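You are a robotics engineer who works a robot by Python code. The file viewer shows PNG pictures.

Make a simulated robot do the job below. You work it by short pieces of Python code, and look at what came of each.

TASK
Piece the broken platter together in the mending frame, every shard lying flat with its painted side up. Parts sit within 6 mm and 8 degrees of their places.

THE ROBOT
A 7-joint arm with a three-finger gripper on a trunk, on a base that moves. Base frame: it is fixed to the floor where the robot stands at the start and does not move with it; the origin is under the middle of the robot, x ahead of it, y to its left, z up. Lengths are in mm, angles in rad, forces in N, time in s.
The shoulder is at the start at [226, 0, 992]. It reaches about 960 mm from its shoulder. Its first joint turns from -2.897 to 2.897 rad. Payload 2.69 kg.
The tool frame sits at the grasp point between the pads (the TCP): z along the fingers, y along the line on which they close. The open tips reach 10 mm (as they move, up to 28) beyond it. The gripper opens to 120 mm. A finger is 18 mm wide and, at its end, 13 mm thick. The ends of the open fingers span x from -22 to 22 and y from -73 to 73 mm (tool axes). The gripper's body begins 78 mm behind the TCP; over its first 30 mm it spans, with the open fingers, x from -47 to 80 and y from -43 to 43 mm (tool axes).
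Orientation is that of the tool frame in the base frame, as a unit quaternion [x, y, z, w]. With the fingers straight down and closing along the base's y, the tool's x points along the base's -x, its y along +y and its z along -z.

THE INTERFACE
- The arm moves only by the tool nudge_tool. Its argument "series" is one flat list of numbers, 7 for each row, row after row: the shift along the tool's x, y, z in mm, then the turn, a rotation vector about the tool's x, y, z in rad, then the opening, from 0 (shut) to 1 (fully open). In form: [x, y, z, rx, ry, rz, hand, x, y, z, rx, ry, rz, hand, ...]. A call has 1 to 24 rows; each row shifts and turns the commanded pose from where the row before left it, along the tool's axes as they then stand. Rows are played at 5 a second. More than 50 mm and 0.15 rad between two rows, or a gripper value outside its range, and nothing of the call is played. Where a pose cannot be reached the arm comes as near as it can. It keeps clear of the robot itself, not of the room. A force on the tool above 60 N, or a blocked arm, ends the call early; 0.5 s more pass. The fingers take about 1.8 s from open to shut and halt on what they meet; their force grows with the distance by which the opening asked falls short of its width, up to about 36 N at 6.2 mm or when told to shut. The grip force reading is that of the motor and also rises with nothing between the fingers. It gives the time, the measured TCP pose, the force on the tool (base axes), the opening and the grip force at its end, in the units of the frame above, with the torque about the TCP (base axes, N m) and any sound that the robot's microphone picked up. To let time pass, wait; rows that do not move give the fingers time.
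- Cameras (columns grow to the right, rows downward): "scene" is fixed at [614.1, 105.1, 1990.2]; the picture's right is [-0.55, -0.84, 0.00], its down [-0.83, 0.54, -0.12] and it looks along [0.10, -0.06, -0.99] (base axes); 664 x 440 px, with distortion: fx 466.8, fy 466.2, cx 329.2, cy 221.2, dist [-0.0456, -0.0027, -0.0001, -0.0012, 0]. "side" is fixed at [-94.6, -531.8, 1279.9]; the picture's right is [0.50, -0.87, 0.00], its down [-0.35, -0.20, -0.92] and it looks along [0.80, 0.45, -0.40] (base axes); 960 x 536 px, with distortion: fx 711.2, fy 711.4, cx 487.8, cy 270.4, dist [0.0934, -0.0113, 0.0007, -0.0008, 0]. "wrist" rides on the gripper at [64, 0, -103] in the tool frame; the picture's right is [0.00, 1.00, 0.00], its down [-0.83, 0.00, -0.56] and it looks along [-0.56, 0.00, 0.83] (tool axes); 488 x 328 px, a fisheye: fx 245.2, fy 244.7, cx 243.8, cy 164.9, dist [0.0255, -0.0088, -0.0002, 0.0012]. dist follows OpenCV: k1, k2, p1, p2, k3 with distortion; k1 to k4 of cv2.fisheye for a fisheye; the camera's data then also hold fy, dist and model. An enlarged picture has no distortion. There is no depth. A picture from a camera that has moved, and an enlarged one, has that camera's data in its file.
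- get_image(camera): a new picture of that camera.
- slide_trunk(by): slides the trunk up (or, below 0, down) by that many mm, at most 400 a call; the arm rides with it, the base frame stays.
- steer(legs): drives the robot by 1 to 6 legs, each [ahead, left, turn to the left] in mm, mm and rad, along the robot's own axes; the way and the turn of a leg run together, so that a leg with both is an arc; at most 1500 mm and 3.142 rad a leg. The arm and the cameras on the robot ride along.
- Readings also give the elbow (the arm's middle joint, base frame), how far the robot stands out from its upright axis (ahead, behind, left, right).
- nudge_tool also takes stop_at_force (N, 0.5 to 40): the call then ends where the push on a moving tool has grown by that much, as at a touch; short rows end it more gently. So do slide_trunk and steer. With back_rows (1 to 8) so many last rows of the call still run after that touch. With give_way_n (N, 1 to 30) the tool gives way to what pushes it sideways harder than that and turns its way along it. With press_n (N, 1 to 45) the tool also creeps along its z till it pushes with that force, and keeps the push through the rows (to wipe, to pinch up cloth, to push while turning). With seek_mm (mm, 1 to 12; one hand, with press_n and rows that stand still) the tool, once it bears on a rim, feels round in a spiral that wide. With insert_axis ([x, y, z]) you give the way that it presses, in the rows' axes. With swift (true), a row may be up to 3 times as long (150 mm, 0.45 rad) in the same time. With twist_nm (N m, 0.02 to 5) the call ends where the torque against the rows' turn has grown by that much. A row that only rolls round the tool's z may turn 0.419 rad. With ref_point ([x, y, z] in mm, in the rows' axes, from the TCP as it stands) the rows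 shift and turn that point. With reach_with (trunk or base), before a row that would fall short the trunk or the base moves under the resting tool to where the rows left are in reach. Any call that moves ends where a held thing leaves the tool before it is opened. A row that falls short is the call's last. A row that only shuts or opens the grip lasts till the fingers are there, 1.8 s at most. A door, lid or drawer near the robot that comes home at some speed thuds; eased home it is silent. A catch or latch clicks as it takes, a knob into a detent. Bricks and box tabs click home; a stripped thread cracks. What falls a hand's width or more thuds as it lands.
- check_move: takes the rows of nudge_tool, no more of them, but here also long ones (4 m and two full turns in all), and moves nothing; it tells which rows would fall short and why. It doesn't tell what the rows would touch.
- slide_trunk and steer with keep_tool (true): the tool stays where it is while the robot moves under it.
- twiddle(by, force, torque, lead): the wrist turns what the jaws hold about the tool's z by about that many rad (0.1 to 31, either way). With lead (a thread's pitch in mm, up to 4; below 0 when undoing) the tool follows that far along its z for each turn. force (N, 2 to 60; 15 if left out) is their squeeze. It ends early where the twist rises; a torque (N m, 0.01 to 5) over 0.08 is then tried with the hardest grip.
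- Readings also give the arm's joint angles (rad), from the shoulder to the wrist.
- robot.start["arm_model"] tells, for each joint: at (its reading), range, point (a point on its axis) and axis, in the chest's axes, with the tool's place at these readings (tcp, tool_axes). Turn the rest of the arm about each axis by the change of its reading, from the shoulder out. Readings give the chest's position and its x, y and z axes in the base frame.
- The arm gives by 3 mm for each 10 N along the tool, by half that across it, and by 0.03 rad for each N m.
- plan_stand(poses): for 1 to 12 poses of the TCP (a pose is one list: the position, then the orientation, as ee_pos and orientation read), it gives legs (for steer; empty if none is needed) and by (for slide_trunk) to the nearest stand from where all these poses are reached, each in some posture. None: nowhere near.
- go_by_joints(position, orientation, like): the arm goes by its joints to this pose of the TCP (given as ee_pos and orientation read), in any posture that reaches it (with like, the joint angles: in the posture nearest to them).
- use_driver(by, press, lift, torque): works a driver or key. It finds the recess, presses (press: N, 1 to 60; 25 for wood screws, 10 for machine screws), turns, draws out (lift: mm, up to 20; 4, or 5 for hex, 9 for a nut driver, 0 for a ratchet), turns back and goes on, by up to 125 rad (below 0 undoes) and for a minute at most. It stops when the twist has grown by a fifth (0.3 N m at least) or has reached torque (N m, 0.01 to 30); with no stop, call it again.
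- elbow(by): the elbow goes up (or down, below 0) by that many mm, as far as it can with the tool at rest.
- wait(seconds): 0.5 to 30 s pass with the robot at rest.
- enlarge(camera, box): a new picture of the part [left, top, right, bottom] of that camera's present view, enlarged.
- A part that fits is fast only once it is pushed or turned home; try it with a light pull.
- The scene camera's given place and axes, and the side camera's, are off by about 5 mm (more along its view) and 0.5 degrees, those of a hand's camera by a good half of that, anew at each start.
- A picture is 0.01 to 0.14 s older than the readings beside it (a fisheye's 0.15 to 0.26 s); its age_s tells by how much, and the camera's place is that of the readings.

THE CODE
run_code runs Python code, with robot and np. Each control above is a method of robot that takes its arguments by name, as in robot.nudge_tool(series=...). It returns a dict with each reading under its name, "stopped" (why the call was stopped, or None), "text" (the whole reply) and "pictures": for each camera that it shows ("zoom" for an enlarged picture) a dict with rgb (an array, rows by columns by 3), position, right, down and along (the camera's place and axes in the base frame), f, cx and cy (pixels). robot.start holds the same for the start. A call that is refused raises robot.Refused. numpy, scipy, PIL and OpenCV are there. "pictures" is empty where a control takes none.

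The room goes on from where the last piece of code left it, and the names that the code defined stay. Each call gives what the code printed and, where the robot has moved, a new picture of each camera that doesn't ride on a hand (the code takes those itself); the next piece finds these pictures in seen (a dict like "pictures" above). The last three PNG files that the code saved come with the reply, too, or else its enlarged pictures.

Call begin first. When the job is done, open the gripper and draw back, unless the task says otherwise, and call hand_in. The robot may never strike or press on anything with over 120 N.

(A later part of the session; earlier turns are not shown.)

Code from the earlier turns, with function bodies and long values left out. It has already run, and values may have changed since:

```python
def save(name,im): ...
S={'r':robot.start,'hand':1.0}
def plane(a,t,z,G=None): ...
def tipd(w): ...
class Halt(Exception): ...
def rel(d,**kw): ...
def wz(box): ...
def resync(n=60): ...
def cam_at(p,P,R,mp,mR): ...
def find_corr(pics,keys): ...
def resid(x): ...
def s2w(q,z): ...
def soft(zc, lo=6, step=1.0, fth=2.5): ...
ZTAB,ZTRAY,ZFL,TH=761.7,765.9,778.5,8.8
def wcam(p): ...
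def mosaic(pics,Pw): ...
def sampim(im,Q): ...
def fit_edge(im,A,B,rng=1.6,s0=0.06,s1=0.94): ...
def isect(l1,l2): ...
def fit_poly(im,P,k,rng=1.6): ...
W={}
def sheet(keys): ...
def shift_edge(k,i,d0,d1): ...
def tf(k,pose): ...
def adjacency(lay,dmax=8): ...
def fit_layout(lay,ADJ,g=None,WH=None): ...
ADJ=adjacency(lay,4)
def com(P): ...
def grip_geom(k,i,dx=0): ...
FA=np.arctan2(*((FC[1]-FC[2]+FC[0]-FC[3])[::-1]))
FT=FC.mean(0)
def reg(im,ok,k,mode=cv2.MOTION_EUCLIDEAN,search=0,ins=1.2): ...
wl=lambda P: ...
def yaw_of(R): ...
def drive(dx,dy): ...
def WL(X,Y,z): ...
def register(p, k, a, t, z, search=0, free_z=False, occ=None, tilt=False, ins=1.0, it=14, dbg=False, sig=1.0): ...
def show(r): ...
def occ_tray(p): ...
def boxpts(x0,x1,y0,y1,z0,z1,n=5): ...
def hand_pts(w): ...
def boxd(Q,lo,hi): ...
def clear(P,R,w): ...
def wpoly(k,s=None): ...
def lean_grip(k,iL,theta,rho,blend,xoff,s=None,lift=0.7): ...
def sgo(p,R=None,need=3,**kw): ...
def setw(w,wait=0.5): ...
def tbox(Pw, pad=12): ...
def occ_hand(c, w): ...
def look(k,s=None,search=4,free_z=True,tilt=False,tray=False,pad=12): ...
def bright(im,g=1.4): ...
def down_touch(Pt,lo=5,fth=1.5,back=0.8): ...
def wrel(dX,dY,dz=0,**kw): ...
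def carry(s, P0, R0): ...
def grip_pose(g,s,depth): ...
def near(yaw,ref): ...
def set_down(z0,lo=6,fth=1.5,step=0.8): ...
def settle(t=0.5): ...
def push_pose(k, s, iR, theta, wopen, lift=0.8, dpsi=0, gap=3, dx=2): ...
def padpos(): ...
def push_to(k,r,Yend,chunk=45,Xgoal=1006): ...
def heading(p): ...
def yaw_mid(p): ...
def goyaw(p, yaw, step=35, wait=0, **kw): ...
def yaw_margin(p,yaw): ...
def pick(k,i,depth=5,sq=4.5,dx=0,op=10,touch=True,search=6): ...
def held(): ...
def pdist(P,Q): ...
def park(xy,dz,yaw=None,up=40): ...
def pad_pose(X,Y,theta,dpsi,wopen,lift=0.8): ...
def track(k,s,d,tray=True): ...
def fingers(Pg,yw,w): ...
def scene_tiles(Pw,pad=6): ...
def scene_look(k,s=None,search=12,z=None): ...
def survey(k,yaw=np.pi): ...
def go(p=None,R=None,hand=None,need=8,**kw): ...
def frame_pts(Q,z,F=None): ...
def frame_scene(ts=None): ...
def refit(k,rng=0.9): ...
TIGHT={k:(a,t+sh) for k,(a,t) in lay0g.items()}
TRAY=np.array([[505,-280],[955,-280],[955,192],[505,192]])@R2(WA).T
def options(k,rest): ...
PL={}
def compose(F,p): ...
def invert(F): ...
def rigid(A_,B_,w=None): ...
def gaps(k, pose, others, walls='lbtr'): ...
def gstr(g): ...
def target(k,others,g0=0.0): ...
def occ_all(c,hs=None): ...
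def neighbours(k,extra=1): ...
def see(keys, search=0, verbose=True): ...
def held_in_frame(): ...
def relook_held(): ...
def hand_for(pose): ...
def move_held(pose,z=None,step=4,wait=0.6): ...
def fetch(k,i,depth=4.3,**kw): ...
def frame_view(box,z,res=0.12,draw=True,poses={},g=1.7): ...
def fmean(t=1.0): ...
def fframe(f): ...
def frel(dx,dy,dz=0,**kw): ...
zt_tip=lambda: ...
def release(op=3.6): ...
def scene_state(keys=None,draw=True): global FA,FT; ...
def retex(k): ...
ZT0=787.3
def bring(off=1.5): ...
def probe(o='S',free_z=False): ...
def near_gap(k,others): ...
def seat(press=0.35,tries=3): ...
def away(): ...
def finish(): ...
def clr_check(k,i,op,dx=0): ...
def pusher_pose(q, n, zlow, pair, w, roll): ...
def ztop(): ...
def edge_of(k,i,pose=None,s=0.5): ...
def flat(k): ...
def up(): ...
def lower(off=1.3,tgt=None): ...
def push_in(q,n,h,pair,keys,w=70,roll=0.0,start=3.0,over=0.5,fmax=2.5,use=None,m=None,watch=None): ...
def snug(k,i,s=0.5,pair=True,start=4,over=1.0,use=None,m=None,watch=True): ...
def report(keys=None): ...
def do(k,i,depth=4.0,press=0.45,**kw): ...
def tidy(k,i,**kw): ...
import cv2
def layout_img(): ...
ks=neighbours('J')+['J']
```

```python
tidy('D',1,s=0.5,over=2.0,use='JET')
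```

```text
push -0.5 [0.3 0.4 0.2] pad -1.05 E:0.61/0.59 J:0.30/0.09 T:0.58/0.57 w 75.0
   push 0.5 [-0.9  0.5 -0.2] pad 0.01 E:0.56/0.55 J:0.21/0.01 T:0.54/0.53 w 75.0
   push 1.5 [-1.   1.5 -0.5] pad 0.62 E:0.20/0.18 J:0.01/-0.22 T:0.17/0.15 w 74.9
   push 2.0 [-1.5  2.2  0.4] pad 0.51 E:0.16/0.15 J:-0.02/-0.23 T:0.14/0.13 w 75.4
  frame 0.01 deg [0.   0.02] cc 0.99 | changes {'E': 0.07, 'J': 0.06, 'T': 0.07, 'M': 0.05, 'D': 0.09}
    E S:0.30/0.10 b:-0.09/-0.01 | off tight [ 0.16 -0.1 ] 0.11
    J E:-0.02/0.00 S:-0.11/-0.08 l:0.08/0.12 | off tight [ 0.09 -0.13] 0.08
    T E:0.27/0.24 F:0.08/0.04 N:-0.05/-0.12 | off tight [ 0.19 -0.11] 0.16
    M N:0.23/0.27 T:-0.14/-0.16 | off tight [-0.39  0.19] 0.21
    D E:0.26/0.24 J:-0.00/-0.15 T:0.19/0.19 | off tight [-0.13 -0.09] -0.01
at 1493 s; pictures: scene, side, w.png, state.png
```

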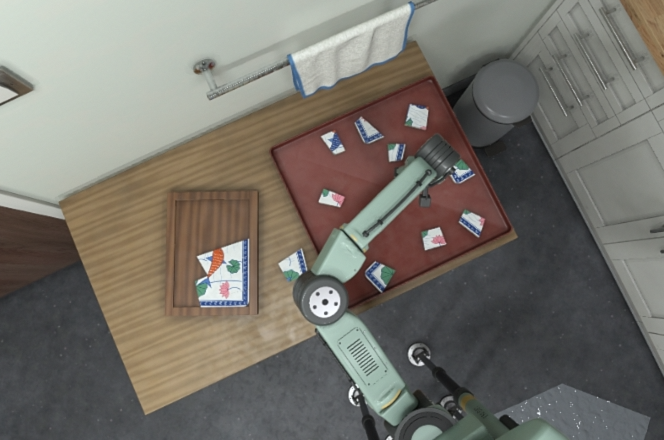

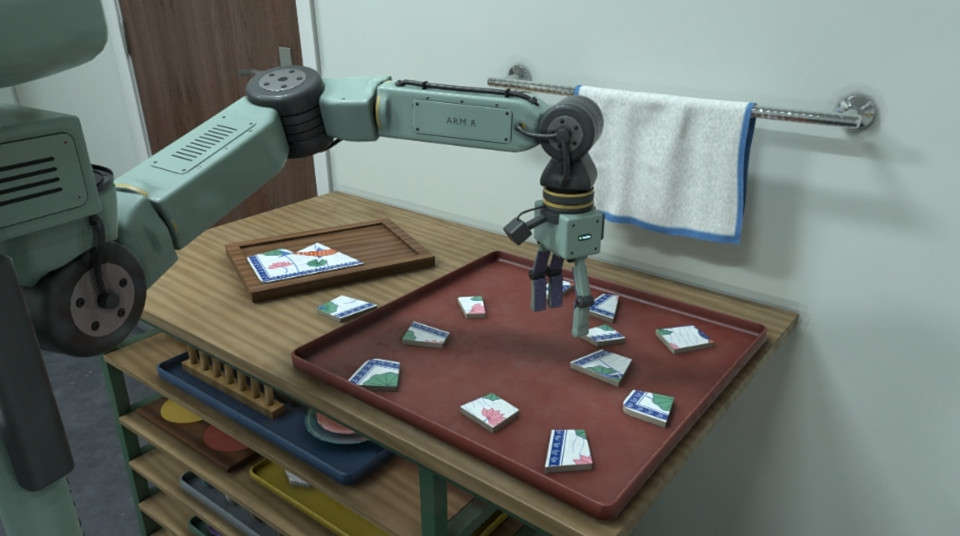

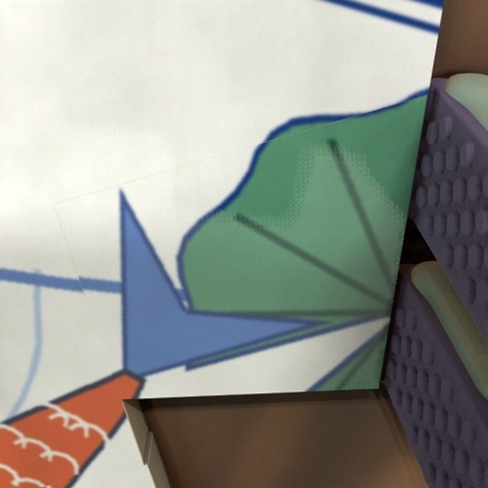

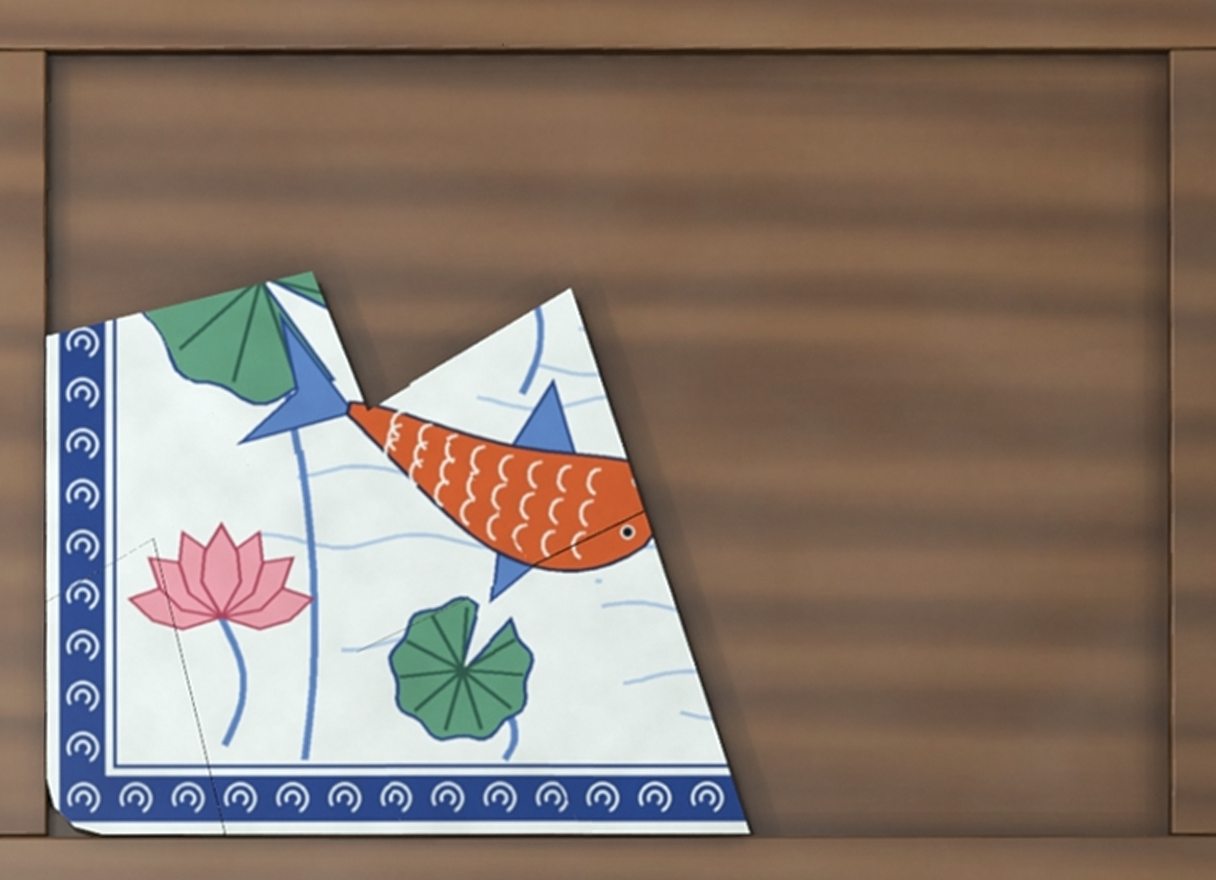

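```python
do('I',2)
```

```text
I touch None w 35.4 35.1 grip 17.3 F [-0.2, 0.9, 0.5] | a 0.19 t [778.32  -8.66] z 774.95 sl [0. 0.] cc 0.98 vis 1.00 | a -0.36 t [778.6   -8.21] z 775.68 sl [0.009 0.001] cc 0.98 vis 0.99
  lifted: slip [-0.03  0.03] -0.14 [0.01  0.001] grip 17.6
  depth in hand 4.08
  held moved 0.01 grip 17.8
   ( J not used a 98.10 t [729.83 403.17] z 783.77 sl [0. 0.] cc 0.60 vis 0.65 )
   see zt 788.18 [ 0.49 -0.69 -0.11] {'D': '0.15(v1.0)', 'M': '0.19(v0.6)', 'T': '0.12(v1.0)'}
   ( J not used a 98.77 t [728.64 404.26] z 775.64 sl [0. 0.] cc 0.50 vis 0.60 )
   see zt 787.81 [ 0.45 -0.73 -0.14] {'D': '0.16(v1.0)', 'M': '0.19(v0.6)', 'T': '0.13(v1.0)'}
  hover: D:1.65/1.84 M:1.54/1.37 T:2.40/2.37
   ( J not used a 99.51 t [728.92 403.29] z 778.64 sl [0. 0.] cc 0.46 vis 0.59 )
   see zt 786.25 [ 0.63 -0.84 -0.06] {'D': '0.14(v1.0)', 'M': '0.22(v0.6)', 'T': '0.11(v1.0)'}
  low: tips -1.4 D:1.65/1.84 M:1.61/1.48 T:2.52/2.50 F [-0.5  0.4  4. ] held top above 4.2
  seat: D:0.30/0.25 M:0.02/0.22 T:0.54/0.58 F [-0.8  2.1  3. ] slip 0.03
  seat: D:0.17/0.22 M:-0.36/-0.26 T:0.17/0.19 F [1.6 3.1 3.8] slip 0.00
  released I shift [0.09 0.12] turn 0.14 z-zt -1.11 slope [-0.019  0.007] cc 0.97
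  frame 0.01 deg [-0.01  0.02] cc 0.99 | changes {'D': 0.15, 'M': 0.4, 'T': 0.12, 'J': 0.08, 'I': 0.2}
    D E:0.27/0.27 J:-0.01/-0.18 T:0.25/0.25 | off tight [-0.22 -0.12] 0.02
    M N:-0.28/-0.27 T:-0.09/-0.16 | off tight [-0.09 -0.25] 0.18
    T E:0.26/0.22 F:0.05/0.00 N:-0.08/-0.15 | off tight [ 0.19 -0.14] 0.18
    J E:-0.02/-0.03 S:-0.17/-0.11 l:0.01/0.12 | off tight [ 0.04 -0.19] 0.13
    I D:0.12/0.11 M:0.12/0.27 T:0.20/0.23 | off tight [-0.2  -0.07] 0.22
at 1542 s; pictures: scene, side, state.png
```

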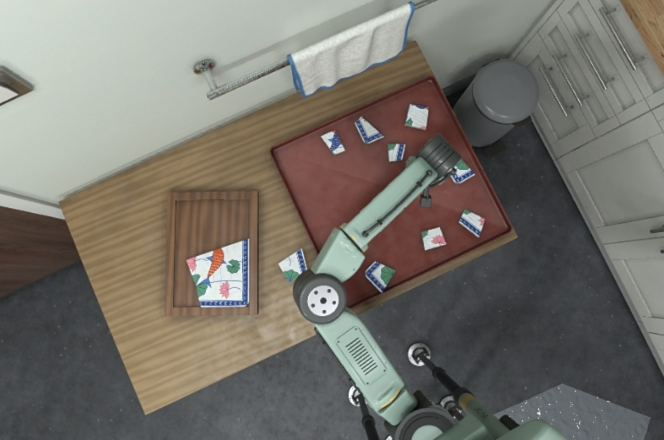

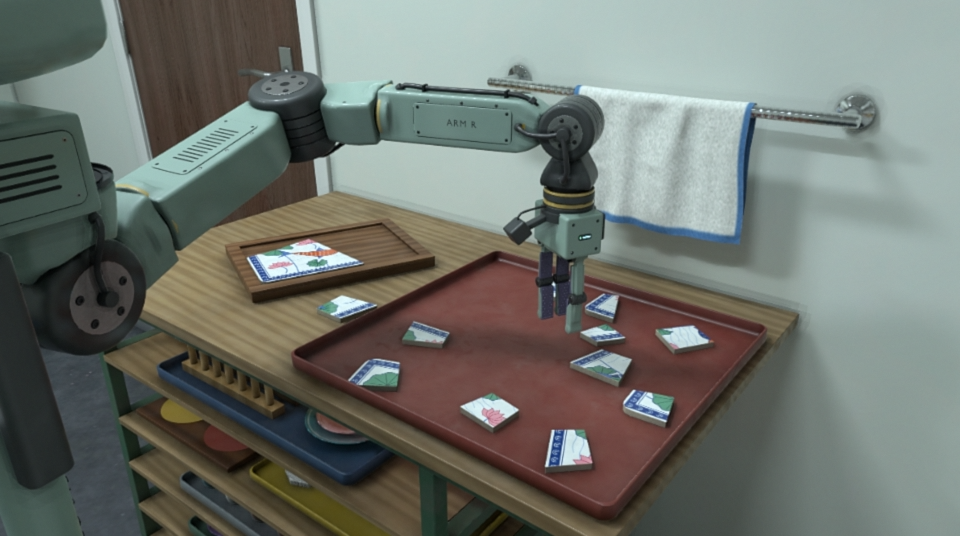

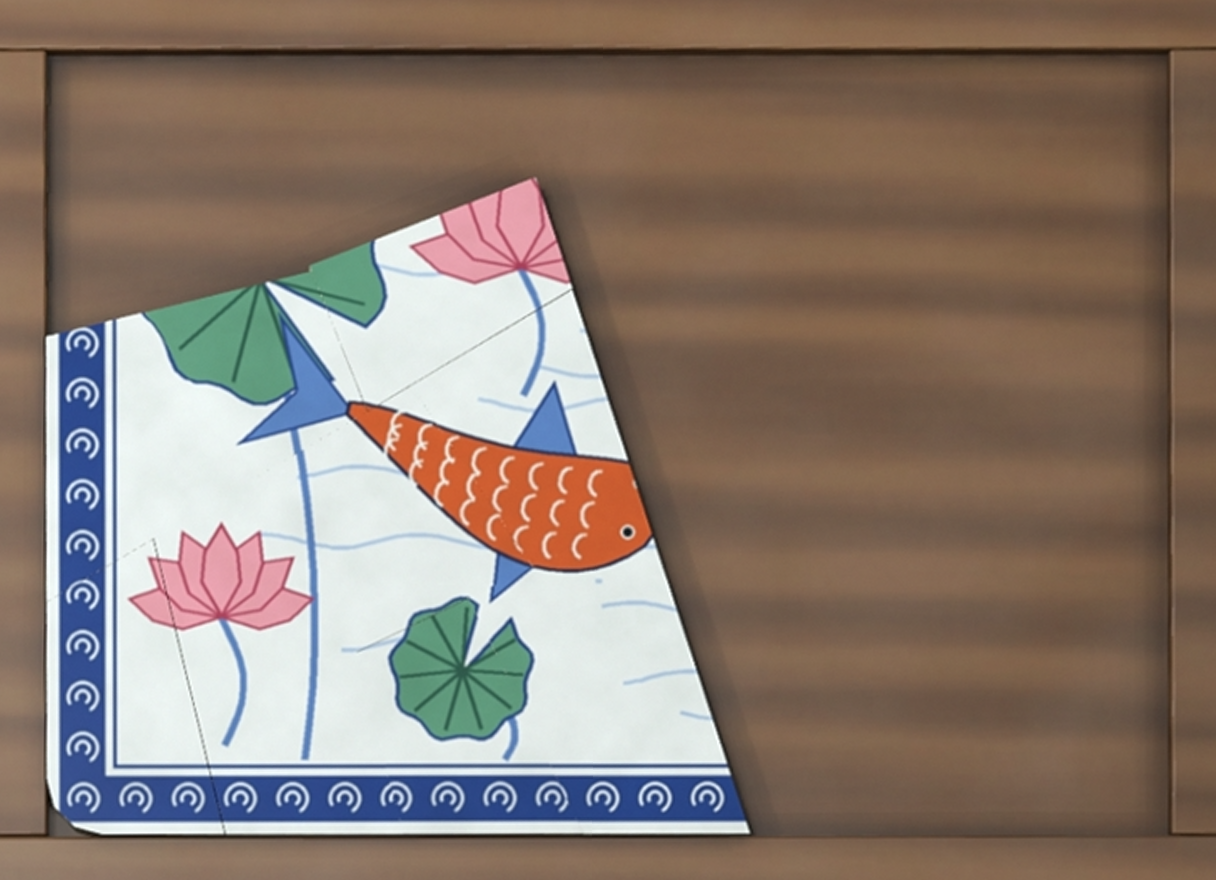

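```python
r=scene_look('P',z=ZTRAY+TH); print(show(r)); W['P']=r
for i in (0,2):
    for dx in (-8,-4,0,4,8):
        g=grip_geom('P',i,dx); print(i,dx,'w %.1f off %.1f phi %.1f'%(g['w'],g['off'],g['phi']),[clr_check('P',i,op,dx) for op in (10,7)])
print([a for a in ADJ if 'P' in (a[0],a[2])]); print(TRAY)
p=scene_tiles(np.r_[W['P']['t'],774][None])[0]
X,Y=np.meshgrid(np.arange(-90,90,0.25),np.arange(90,-90,-0.25))
ts=scene_tiles(np.c_[W['P']['t']+np.array([[-80,-80],[80,-80],[80,80],[-80,80]]),np.full(4,772)],pad=3)
im=mosaic(ts,plane(0,W['P']['t'],772,np.stack([X,Y],-1)))[0]; im=np.ascontiguousarray(bright(im,1.4)).astype(np.uint8)
px=lambda q:(int((q[0]-W['P']['t'][0]+90)*4),int((90-(q[1]-W['P']['t'][1]))*4))
g=grip_geom('P',0); Pg,yw=grip_pose(g,W['P'],4)
for f in fingers(Pg,yw,g['w']+10): cv2.polylines(im,[np.array([px(q) for q in f])],True,(0,255,0),1)
cv2.polylines(im,[np.array([px(q) for q in TRAY])],True,(255,255,0),1); save('p.png',im)
```

```text
a 0.00 t [542.34  -0.05] z 774.70 sl [0. 0.] cc 1.00 vis 1.00
0 -8 w 57.8 off -11.1 phi -21.5 [(np.float64(61.7), np.float64(3.7)), (np.float64(61.7), np.float64(4.2))]
0 -4 w 59.4 off -7.1 phi -21.5 [(np.float64(65.7), np.float64(-0.1)), (np.float64(65.7), np.float64(0.4))]
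0 0 w 60.9 off -3.1 phi -21.5 [(np.float64(69.7), np.float64(-3.9)), (np.float64(69.7), np.float64(-3.4))]
0 4 w 62.5 off 0.9 phi -21.5 [(np.float64(73.7), np.float64(-7.6)), (np.float64(73.7), np.float64(-7.2))]
0 8 w 64.1 off 4.9 phi -21.5 [(np.float64(77.7), np.float64(-11.4)), (np.float64(77.7), np.float64(-10.9))]
2 -8 w 64.0 off -5.0 phi 21.5 [(np.float64(66.4), np.float64(-16.2)), (np.float64(66.8), np.float64(-15.2))]
2 -4 w 62.4 off -1.0 phi 21.5 [(np.float64(62.5), np.float64(-12.2)), (np.float64(62.9), np.float64(-11.2))]
2 0 w 60.9 off 3.0 phi 21.5 [(np.float64(58.6), np.float64(-8.1)), (np.float64(59.0), np.float64(-7.1))]
2 4 w 59.3 off 7.0 phi 21.5 [(np.float64(54.8), np.float64(-4.0)), (np.float64(55.1), np.float64(-3.1))]
2 8 w 57.7 off 11.0 phi 21.5 [(np.float64(50.9), np.float64(0.0)), (np.float64(51.3), np.float64(1.0))]
[('D', 1, 'P', 1, np.float64(0.008638053990591137), np.float64(1.0)), ('J', 2, 'P', 1, np.float64(0.0), np.float64(1.0)), ('L', 3, 'P', 2, np.float64(0.0), np.float64(1.0))]
[[ 460.2722 -348.6754]
 [ 905.7395 -412.3844]
 [ 972.5632   54.8614]
 [ 527.0959  118.5704]]
at 1542 s; pictures: p.png
```

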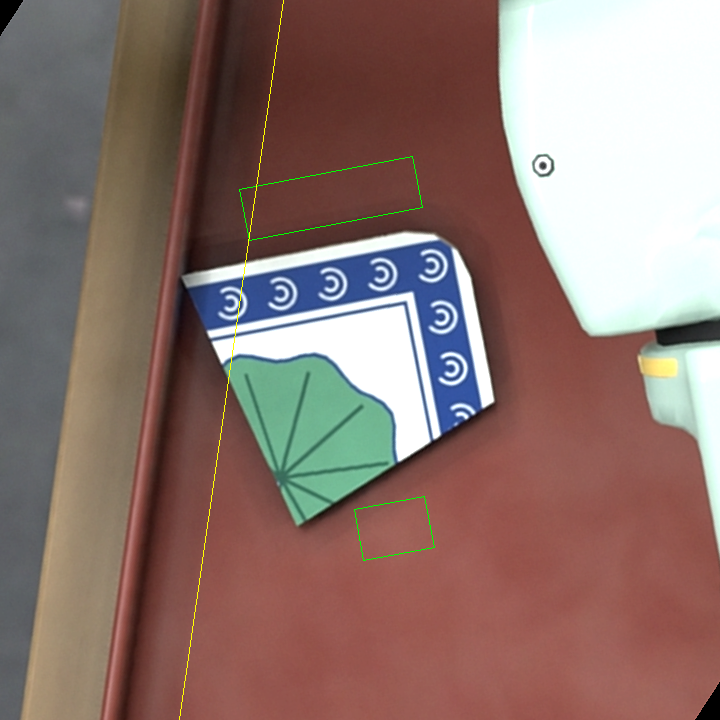

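```python
fetch('P',0,depth=4.5,dx=-1.5); save('w.png',bright(S['pic']['rgb'],1.7))
```

```text
P touch None w 60.4 60.1 grip 21.5 F [0.3, 0.7, -0.1] | a -0.20 t [543.5   -0.05] z 773.85 sl [0. 0.] cc 0.91 vis 1.00 | a 0.12 t [543.08  -0.31] z 774.17 sl [-0.007 -0.003] cc 0.89 vis 0.98
  lifted: slip [-0.    0.02] 0.03 [-0.007 -0.002] grip 20.4
  depth in hand 4.52
at 1553 s; pictures: scene, side, w.png
```

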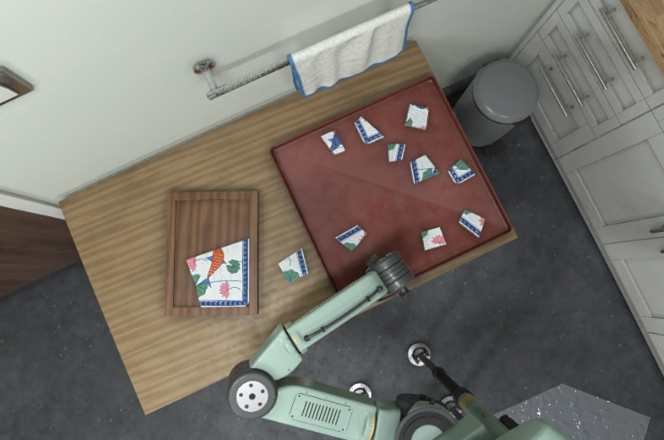

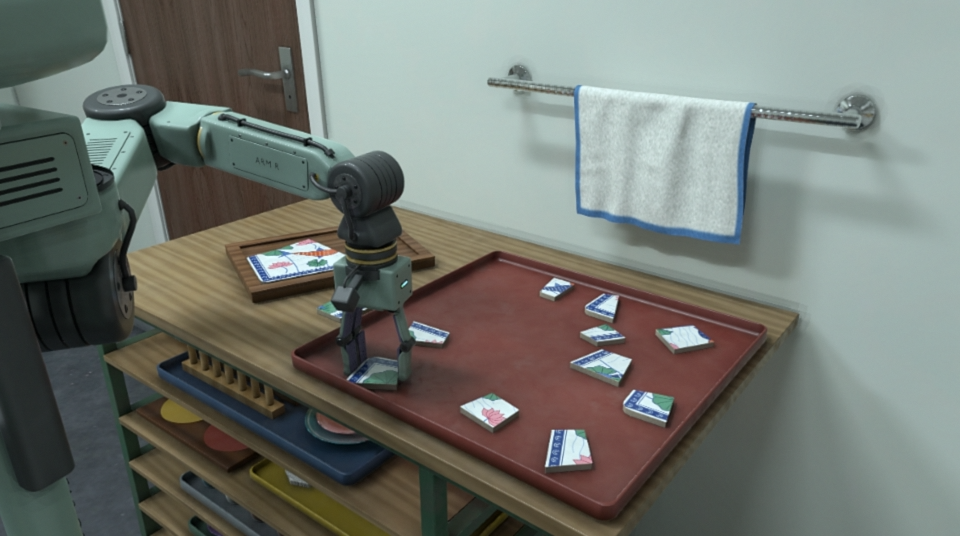

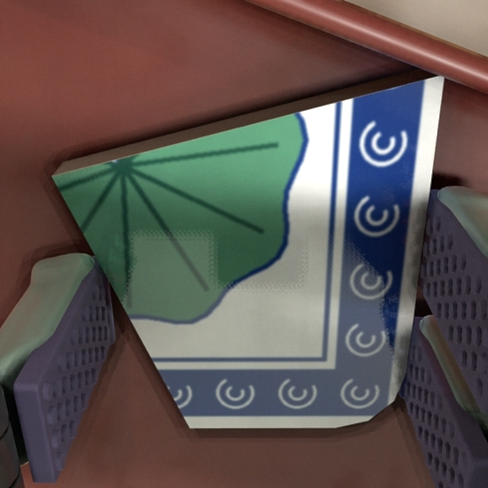

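```python
def shifted(k,dx,dy,g0=0.0):
    a,t=target(k,PL,g0); return (a,t+[dx,dy])
def bring2(tg,keys=None):
    k=S['held']['k']; keys=keys or neighbours(k); S['keys']=keys; S['F']=(FA,FT.copy()); S['zt']=ZT0; dzh=S['P'][2]-held()['z']
    zc=max(S['P'][2]+14,S['zt']+TH+22+dzh); go([S['P'][0],S['P'][1],zc],step=8)
    p,yw=hand_for(tg()); goyaw(np.r_[p,zc],yw,step=22,wait=0.5); go(np.r_[p,S['zt']+TH+6+dzh],step=6,wait=0.7)
    print('  held moved %.2f'%relook_held(),'grip',S['r']['grasp_force'])
    see(keys,search=6); move_held(tg(),z=S['zt']+TH+2.5+dzh); status('hover',upd_=False); S['f0']=fmean(2.0)
def status(txt,upd_=True,force=False,relook=False):
    k=S['held']['k']; d=relook_held() if relook else 0; nb=see(S['keys'],verbose=False)
    if upd_: PL.update(nb)
    g=gaps(k,held_in_frame(),{**PL,**nb}); f=fframe(fmean(1.5)-S['f0']) if force else None
    print('  %s: h %.1f tips %.1f'%(txt,held()['z']-S['zt'],tips()),gstr(g),'' if f is None else 'F %s'%np.round(f,1),'slip %.2f'%d if relook else '','seen',''.join(nb))
    return g,f
def tips(): return S['P'][2]-tipd(S['r']['gripper_width'])-ztop()
def down_to(h,tipmin=-2.6,step=1.2,flim=1.8):
    # lower until the held top is h above the placed tops, or something is felt
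    while True:
        d=min(held()['z']-S['zt']-h,tips()-tipmin)
        if d<0.25: return False
        rel([0,0,-min(step,d)]); f=fmean(0.8)-S['f0']
        if f[2]>flim:
            f=(f+fmean(1.2)-S['f0'])/2
            if f[2]>flim-0.3: print('  felt',np.round(fframe(f),1),'at h %.1f tips %.1f'%(held()['z']-S['zt'],tips())); return True
tg=lambda: shifted('P',-2,2.5)
bring2(tg,'JDI'); down_to(7.6); status('stage 1',force=True); save('w.png',bright(wz([120,20,370,270])['rgb'],1.7))
```

```text
held moved 0.05 grip 21.1
   ( J not used a 98.43 t [729.26 402.86] z 787.13 sl [0. 0.] cc 0.78 vis 0.74 )
   see zt 787.43 [ 0.05 -0.03] {'D': '0.05(v1.0)', 'I': '0.04(v1.0)'}
  hover: h 11.5 tips 7.0 D:3.33/3.21 J:3.19/3.01 t:-1.02/-0.97 l:-2.30/-2.15   seen DI
  stage 1: h 7.0 tips 2.4 D:3.46/3.33 J:3.30/3.13 t:-1.15/-1.12 l:-2.18/-2.06 F [ 0.5 -0.6 -0.2]  seen DI
at 1572 s; pictures: scene, side, w.png
```

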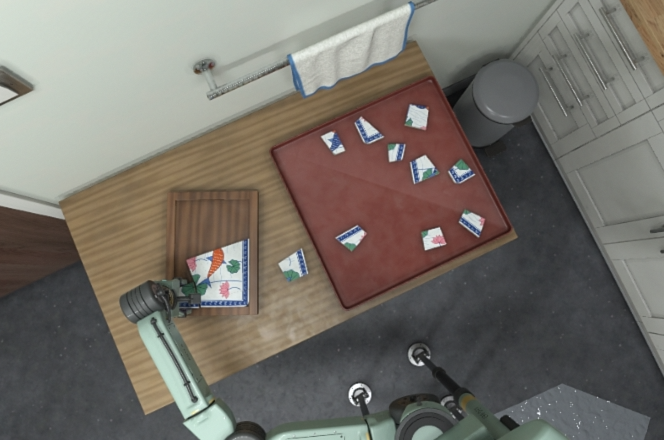

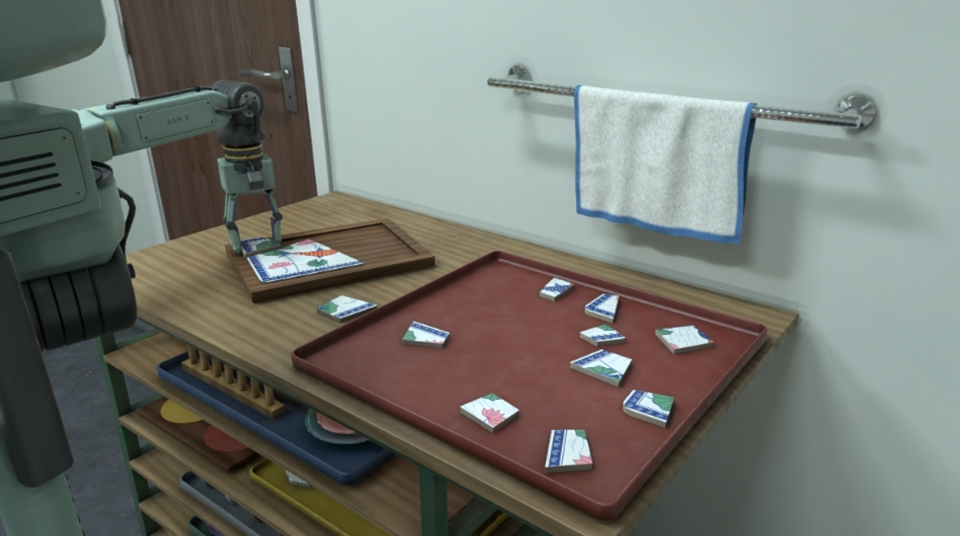

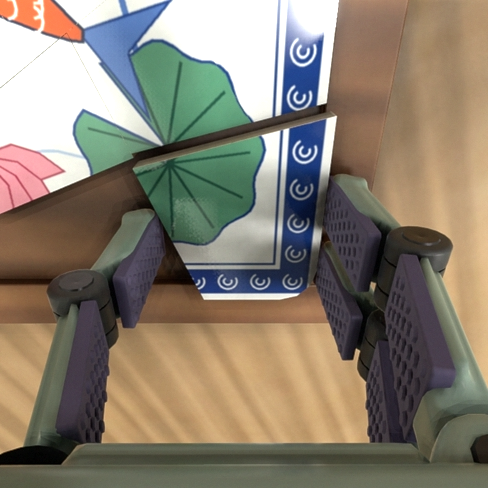

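```python
base=target('P',PL,0); u=np.array([0.971,0.24]); n=np.array([-0.24,0.971]); I0=PL['I']
move_held((base[0],base[1]-1.5*u+0.2*n),step=1.5); status('against',force=True)
move_held((base[0],base[1]+1.3*u+0.2*n),step=1.0); status('slid',force=True,relook=True); print(PL['I'][1]-I0[1],np.degrees(PL['I'][0]-I0[0]))
save('w.png',bright(wz([150,40,330,220])['rgb'],1.5))
```

```text
against: h 7.5 tips 2.9 D:0.31/0.54 J:0.51/0.57 t:1.94/1.58 l:-1.86/-2.36 F [ 1.3 -0.6 -0.2]  seen DI
  slid: h 7.3 tips 2.7 D:0.84/0.74 J:0.32/0.10 t:1.24/1.37 l:0.22/0.49 F [ 0.2 -0.1 -0.5] slip 0.07 seen DI
[0.6282 0.4796] -0.5071645165773722
at 1578 s; pictures: scene, side, w.png
```

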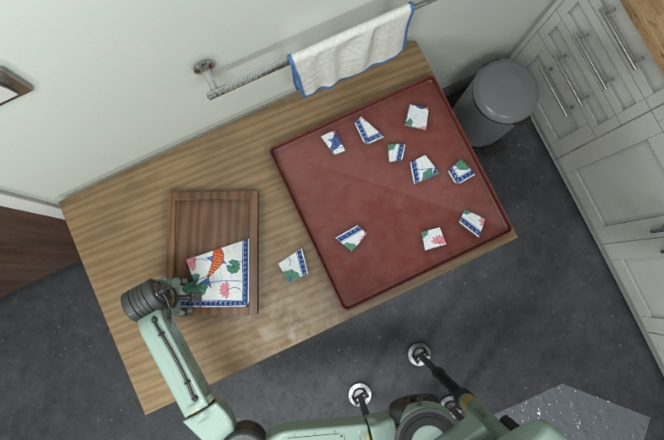

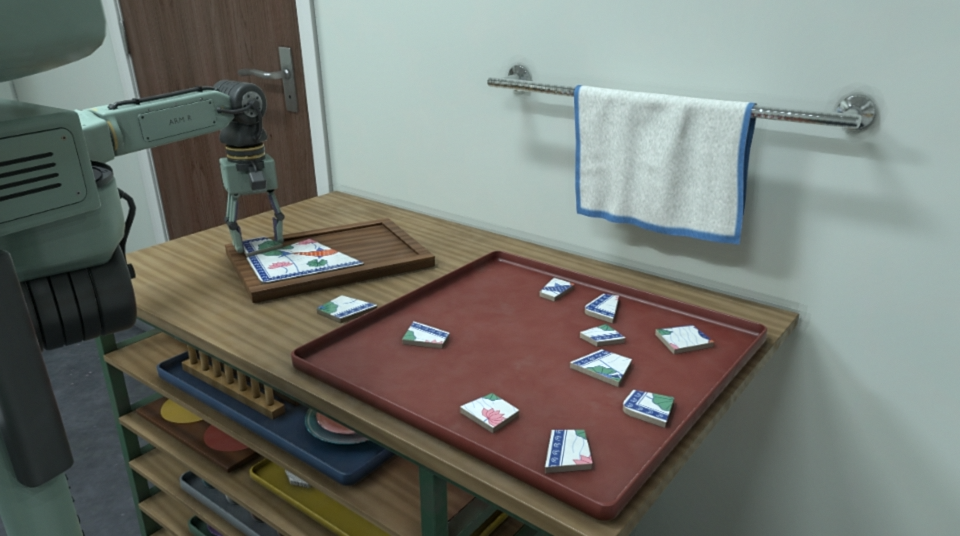

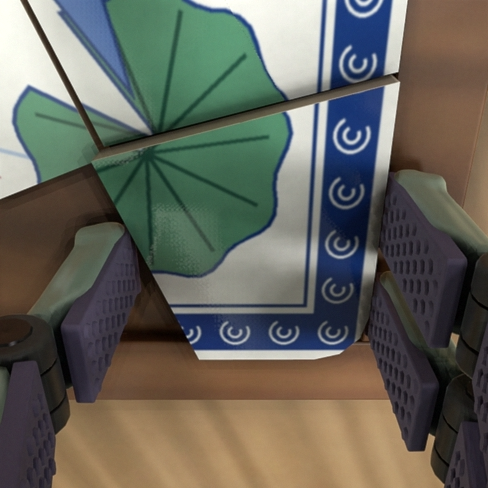

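```python
PL['D']=(TIGHT['D'][0]+np.radians(0.02),TIGHT['D'][1]+[-0.22,-0.12]); S['keys']='JD'
g,f=status('check',upd_=False)
if min(v for n_,v in g if n_ in 'lt')>0.45:
    felt=down_to(1.5); status('low',upd_=False,force=True,relook=True)
save('w.png',bright(wz([150,40,330,220])['rgb'],1.5))
```

```text
check: h 7.0 tips 2.5 D:0.81/0.70 J:0.65/0.47 t:0.75/0.81 l:1.01/1.18   seen D
  low: h 2.4 tips -2.2 D:0.35/0.27 J:0.22/0.05 t:1.18/1.22 l:1.15/1.28 F [ 1.4 -0.4  0.8] slip 0.04 seen D
at 1586 s; pictures: scene, side, w.png
```

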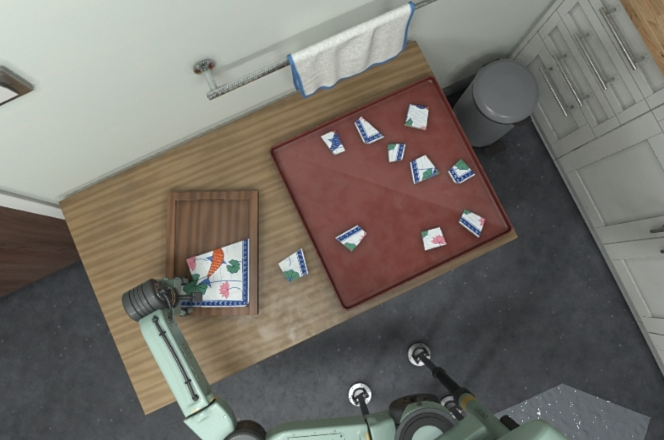

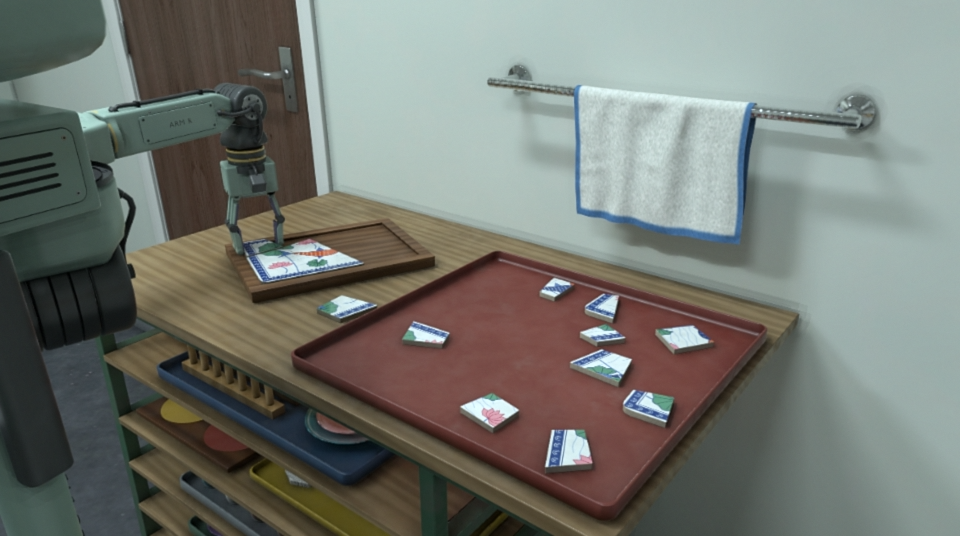

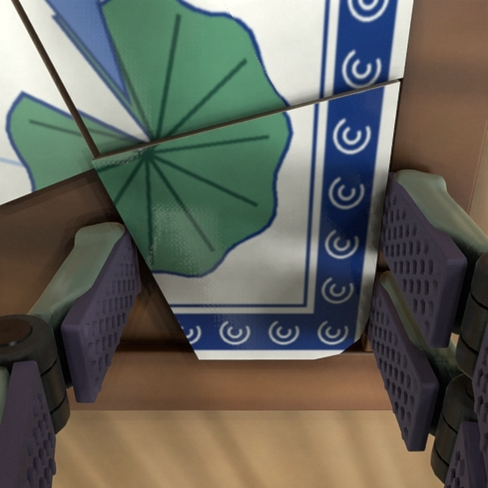

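```python
def seat2(press=0.35,tries=3,tg=None,lim=0.25,upd_=False):
    k=S['held']['k']
    for i in range(tries):
        move_held(tg() if tg else target(k,PL,-press),step=1.0); g,f=status('seat',upd_=upd_,force=True,relook=True)
        d={}
        for n_,v in g:
            if n_ not in 'tr': d.setdefault(n_,[]).append(v)
        if max(min(v) for v in d.values())<lim or np.hypot(*f[:2])>4.5: break
def wrap(k,extra=''):
    away(); ks=list(dict.fromkeys(neighbours(k)+list(extra)+[k])); scene_state(ks); report(ks)
seat2(0.3); finish(); wrap('P','I')
```

```text
seat: h 1.9 tips -2.7 D:0.16/0.15 J:0.09/-0.03 t:1.42/1.38 l:0.96/0.97 F [0.1 1.5 0. ] slip 0.01 seen D
  seat: h 1.8 tips -2.8 D:0.08/0.12 J:0.07/-0.03 t:1.75/1.66 l:-0.08/-0.15 F [2.3 4.8 0.2] slip 0.01 seen D
  released P shift [-0.01  0.19] turn 0.16 z-zt -0.81 slope [-0.004 -0.008] cc 0.96
  frame 0.02 deg [-0.02  0.01] cc 0.99 | changes {'D': 0.12, 'J': 0.08, 'I': 0.92, 'P': 0.29}
    D E:0.20/0.18 J:0.04/-0.18 T:0.16/0.14 | off tight [-0.19 -0.21] -0.05
    J E:-0.09/-0.09 S:-0.24/-0.18 l:0.01/0.11 | off tight [ 0.03 -0.26] 0.13
    I D:1.49/1.92 M:0.37/-0.06 T:0.61/0.49 | off tight [1.23 0.77] -0.49
    P D:0.12/0.04 J:-0.00/-0.14 t:1.79/1.78 l:0.09/0.14 | off tight [ 0.21 -0.16] 0.13
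at 1599 s; pictures: scene, side, state.png
```

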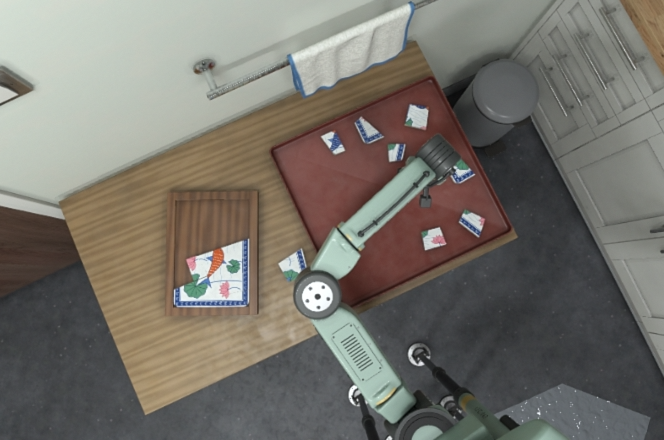

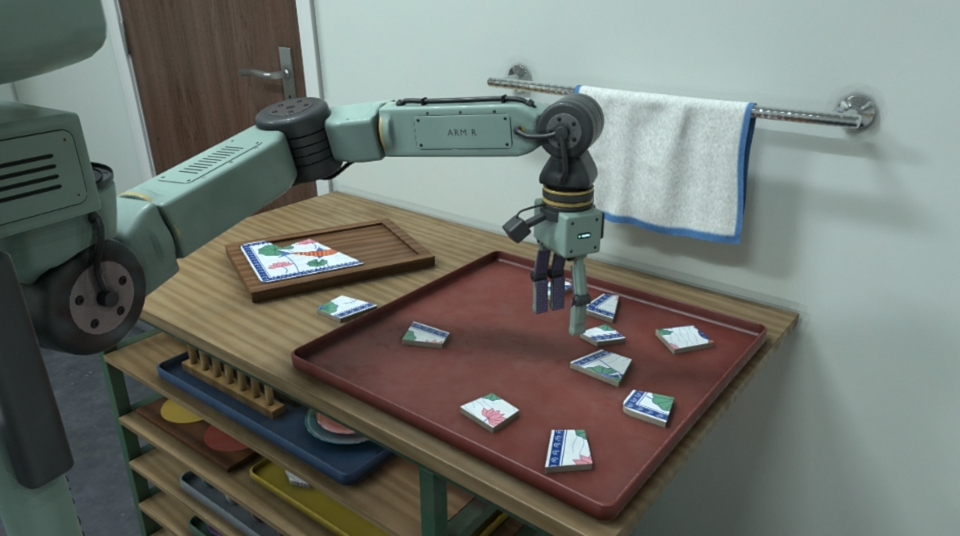

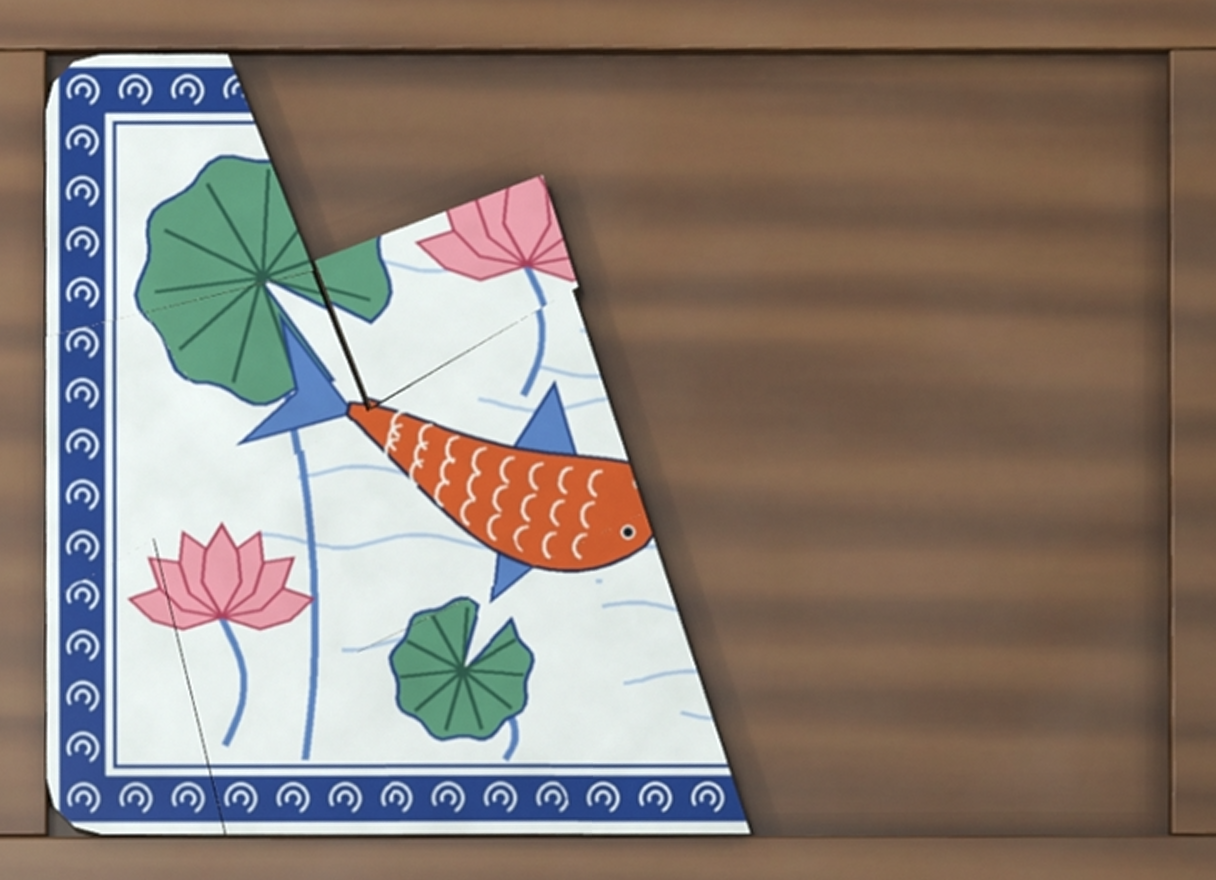

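```python
tidy('I',1,s=0.55,start=5,over=2.0,use='DPMT',m=[-0.83,-0.56])
```

```text
push -0.5 [ 0.7 -1.   0.3] pad -0.61 D:1.10/1.30 M:0.09/-0.06 T:0.25/0.20 w 75.2
   push 0.5 [-0.  -0.7 -0.3] pad 0.19 D:0.75/0.59 M:0.04/0.33 T:0.08/0.15 w 75.2
   push 1.5 [3.4 0.1 0.4] pad 0.51 D:0.18/0.44 M:-0.14/-0.37 T:0.04/-0.03 w 75.4
  frame 0.02 deg [-0.02  0.01] cc 0.99 | changes {'D': 0.02, 'M': 0.13, 'T': 0.11, 'P': 0.28, 'I': 0.21}
    D E:0.18/0.16 J:0.04/-0.18 T:0.20/0.19 | off tight [-0.18 -0.22] -0.03
    M N:-0.32/-0.35 T:-0.09/-0.22 | off tight [-0.01 -0.28] 0.10
    T E:0.36/0.32 F:-0.00/-0.04 N:-0.13/-0.20 | off tight [ 0.29 -0.15] 0.17
    P D:-0.12/-0.04 J:-0.10/-0.14 t:1.99/1.81 l:0.22/0.01 | off tight [ 0.22 -0.3 ] -0.08
    I D:0.16/0.33 M:0.02/-0.03 T:0.20/0.16 | off tight [ 0.03 -0.23] -0.11
at 1628 s; pictures: scene, side, w.png, state.png
```

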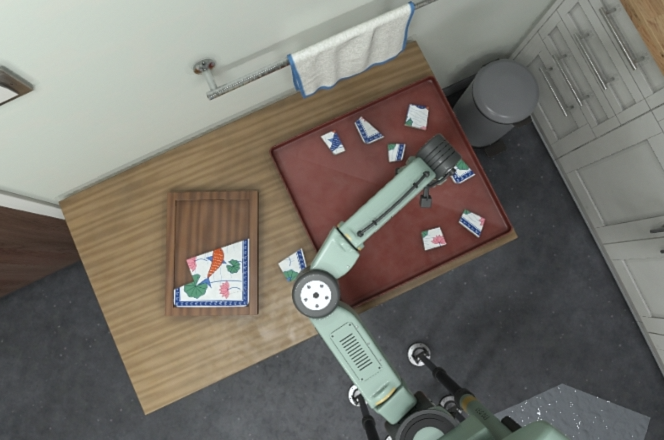

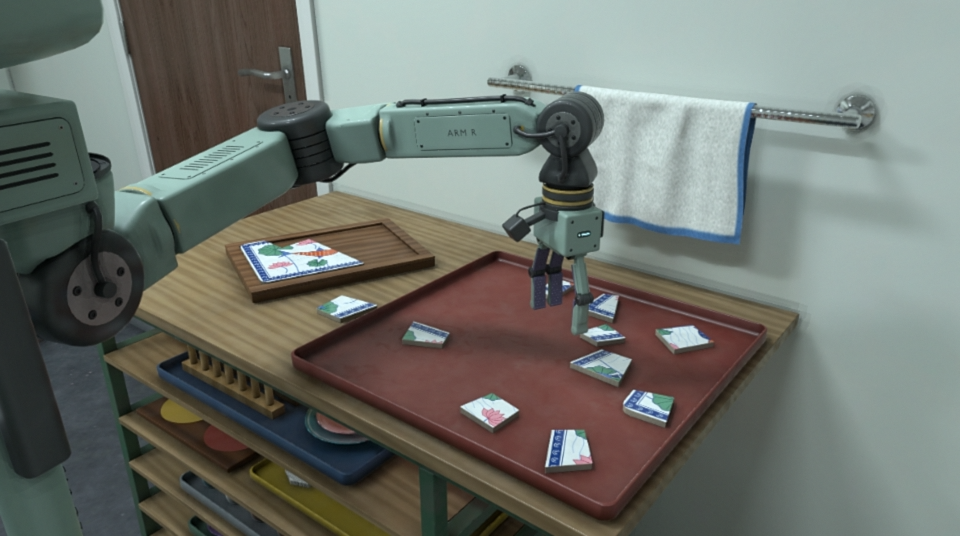

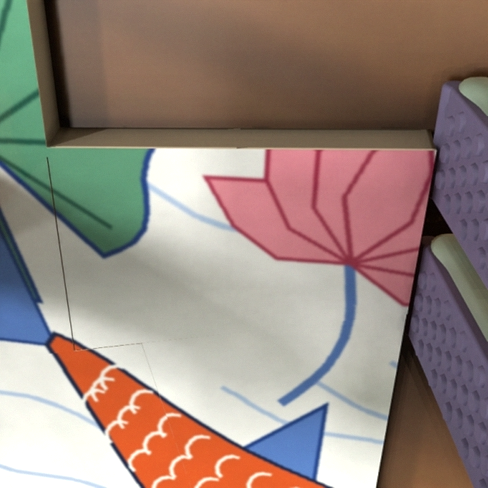

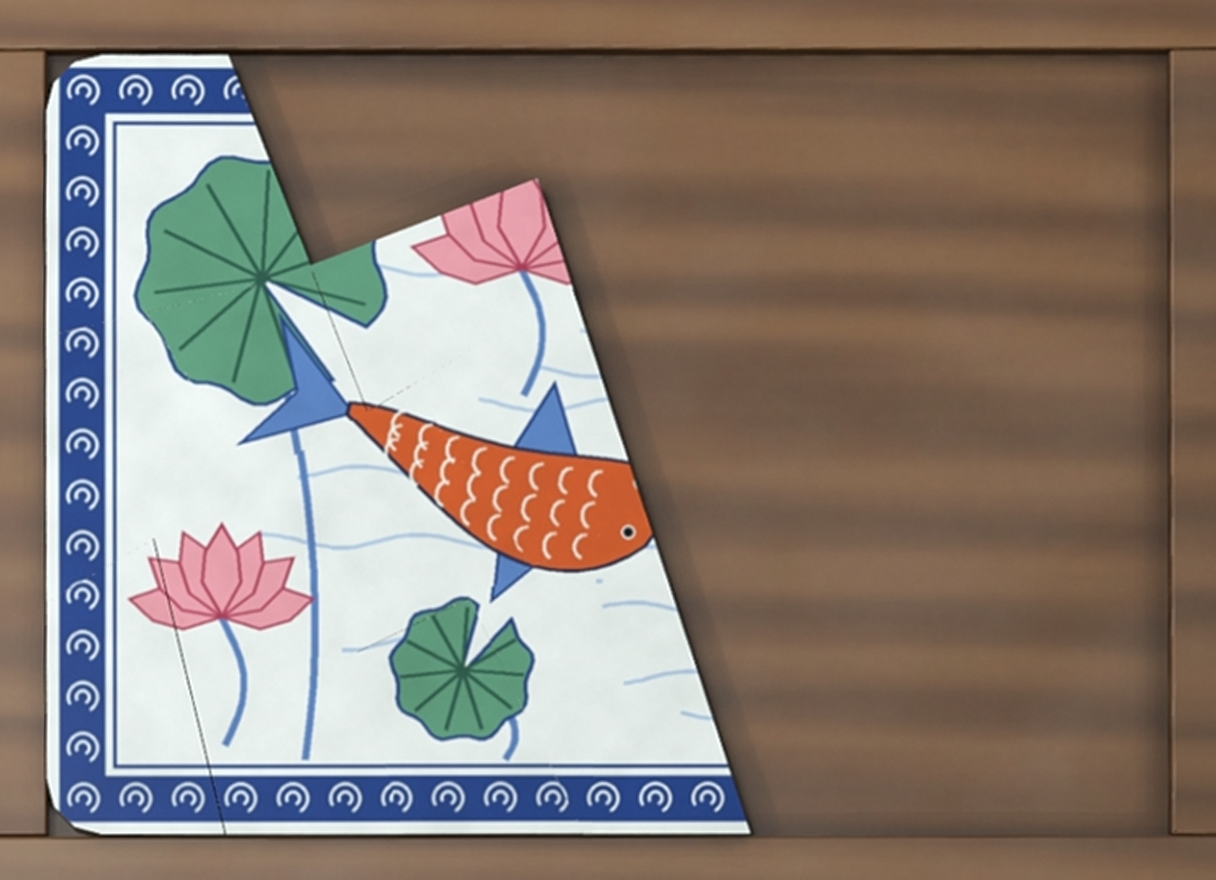

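```python
def enter(k,dx,dy,keys=None,g1=0.15,h1=7.5):
    bring2(lambda: shifted(k,dx,dy),keys)
    if down_to(h1): raise Halt('touched in stage 1')
    status('stage 1')
    for i in range(3):
        move_held(target(k,PL,g1),step=1.5); g,f=status('against',force=True,upd_=False)
        if min([v for n_,v in g if n_ in 'tr']+[9])>0.7: break
    else: raise Halt('no room')
    felt=down_to(1.0); status('low',force=True,relook=True)
    if tips()>1.2: raise Halt('stopped high')
fetch('L',3,depth=4.0); enter('L',1.2,2.2,'IPD'); save('w.png',bright(wz([150,40,330,220])['rgb'],1.5))
```

```text
scene view poor a -6.26 t [651.47   4.67] z 774.70 sl [0. 0.] cc 0.10 vis 1.00
L touch None w 62.5 62.4 grip 20.1 F [0.8, 0.6, -0.7] | a 0.37 t [662.32   3.71] z 775.50 sl [0. 0.] cc 0.95 vis 1.00 | a -0.22 t [662.39   3.76] z 775.53 sl [-0.005 -0.011] cc 0.94 vis 0.98
  lifted: slip [-0.    0.01] 0.05 [-0.005 -0.011] grip 19.5
  depth in hand 3.57
  held moved 0.05 grip 20.0
   ( P not used a 46.84 t [770.71 450.86] z 785.39 sl [0. 0.] cc 0.99 vis 0.16 )
   see zt 786.26 [-0.06  0.35] {'I': '0.06(v1.0)', 'D': '0.08(v1.0)'}
  hover: h 10.8 tips 7.2 I:1.45/1.25 P:1.24/1.56 t:-0.04/0.12   seen ID
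  stage 1: h 7.0 tips 3.5 I:1.40/1.22 P:1.34/1.64 t:-0.05/0.08   seen ID
  against: h 6.8 tips 3.2 I:-0.10/0.24 P:0.67/0.46 t:1.72/1.25 F [0.  0.4 0.1]  seen ID
  felt [1. 1. 3.] at h 3.2 tips -0.4
  low: h 3.9 tips 0.4 I:-0.01/0.29 P:0.66/0.50 t:1.63/1.21 F [0.4 1.  2.2] slip 0.03 seen ID
at 1664 s; pictures: scene, side, w.png
```

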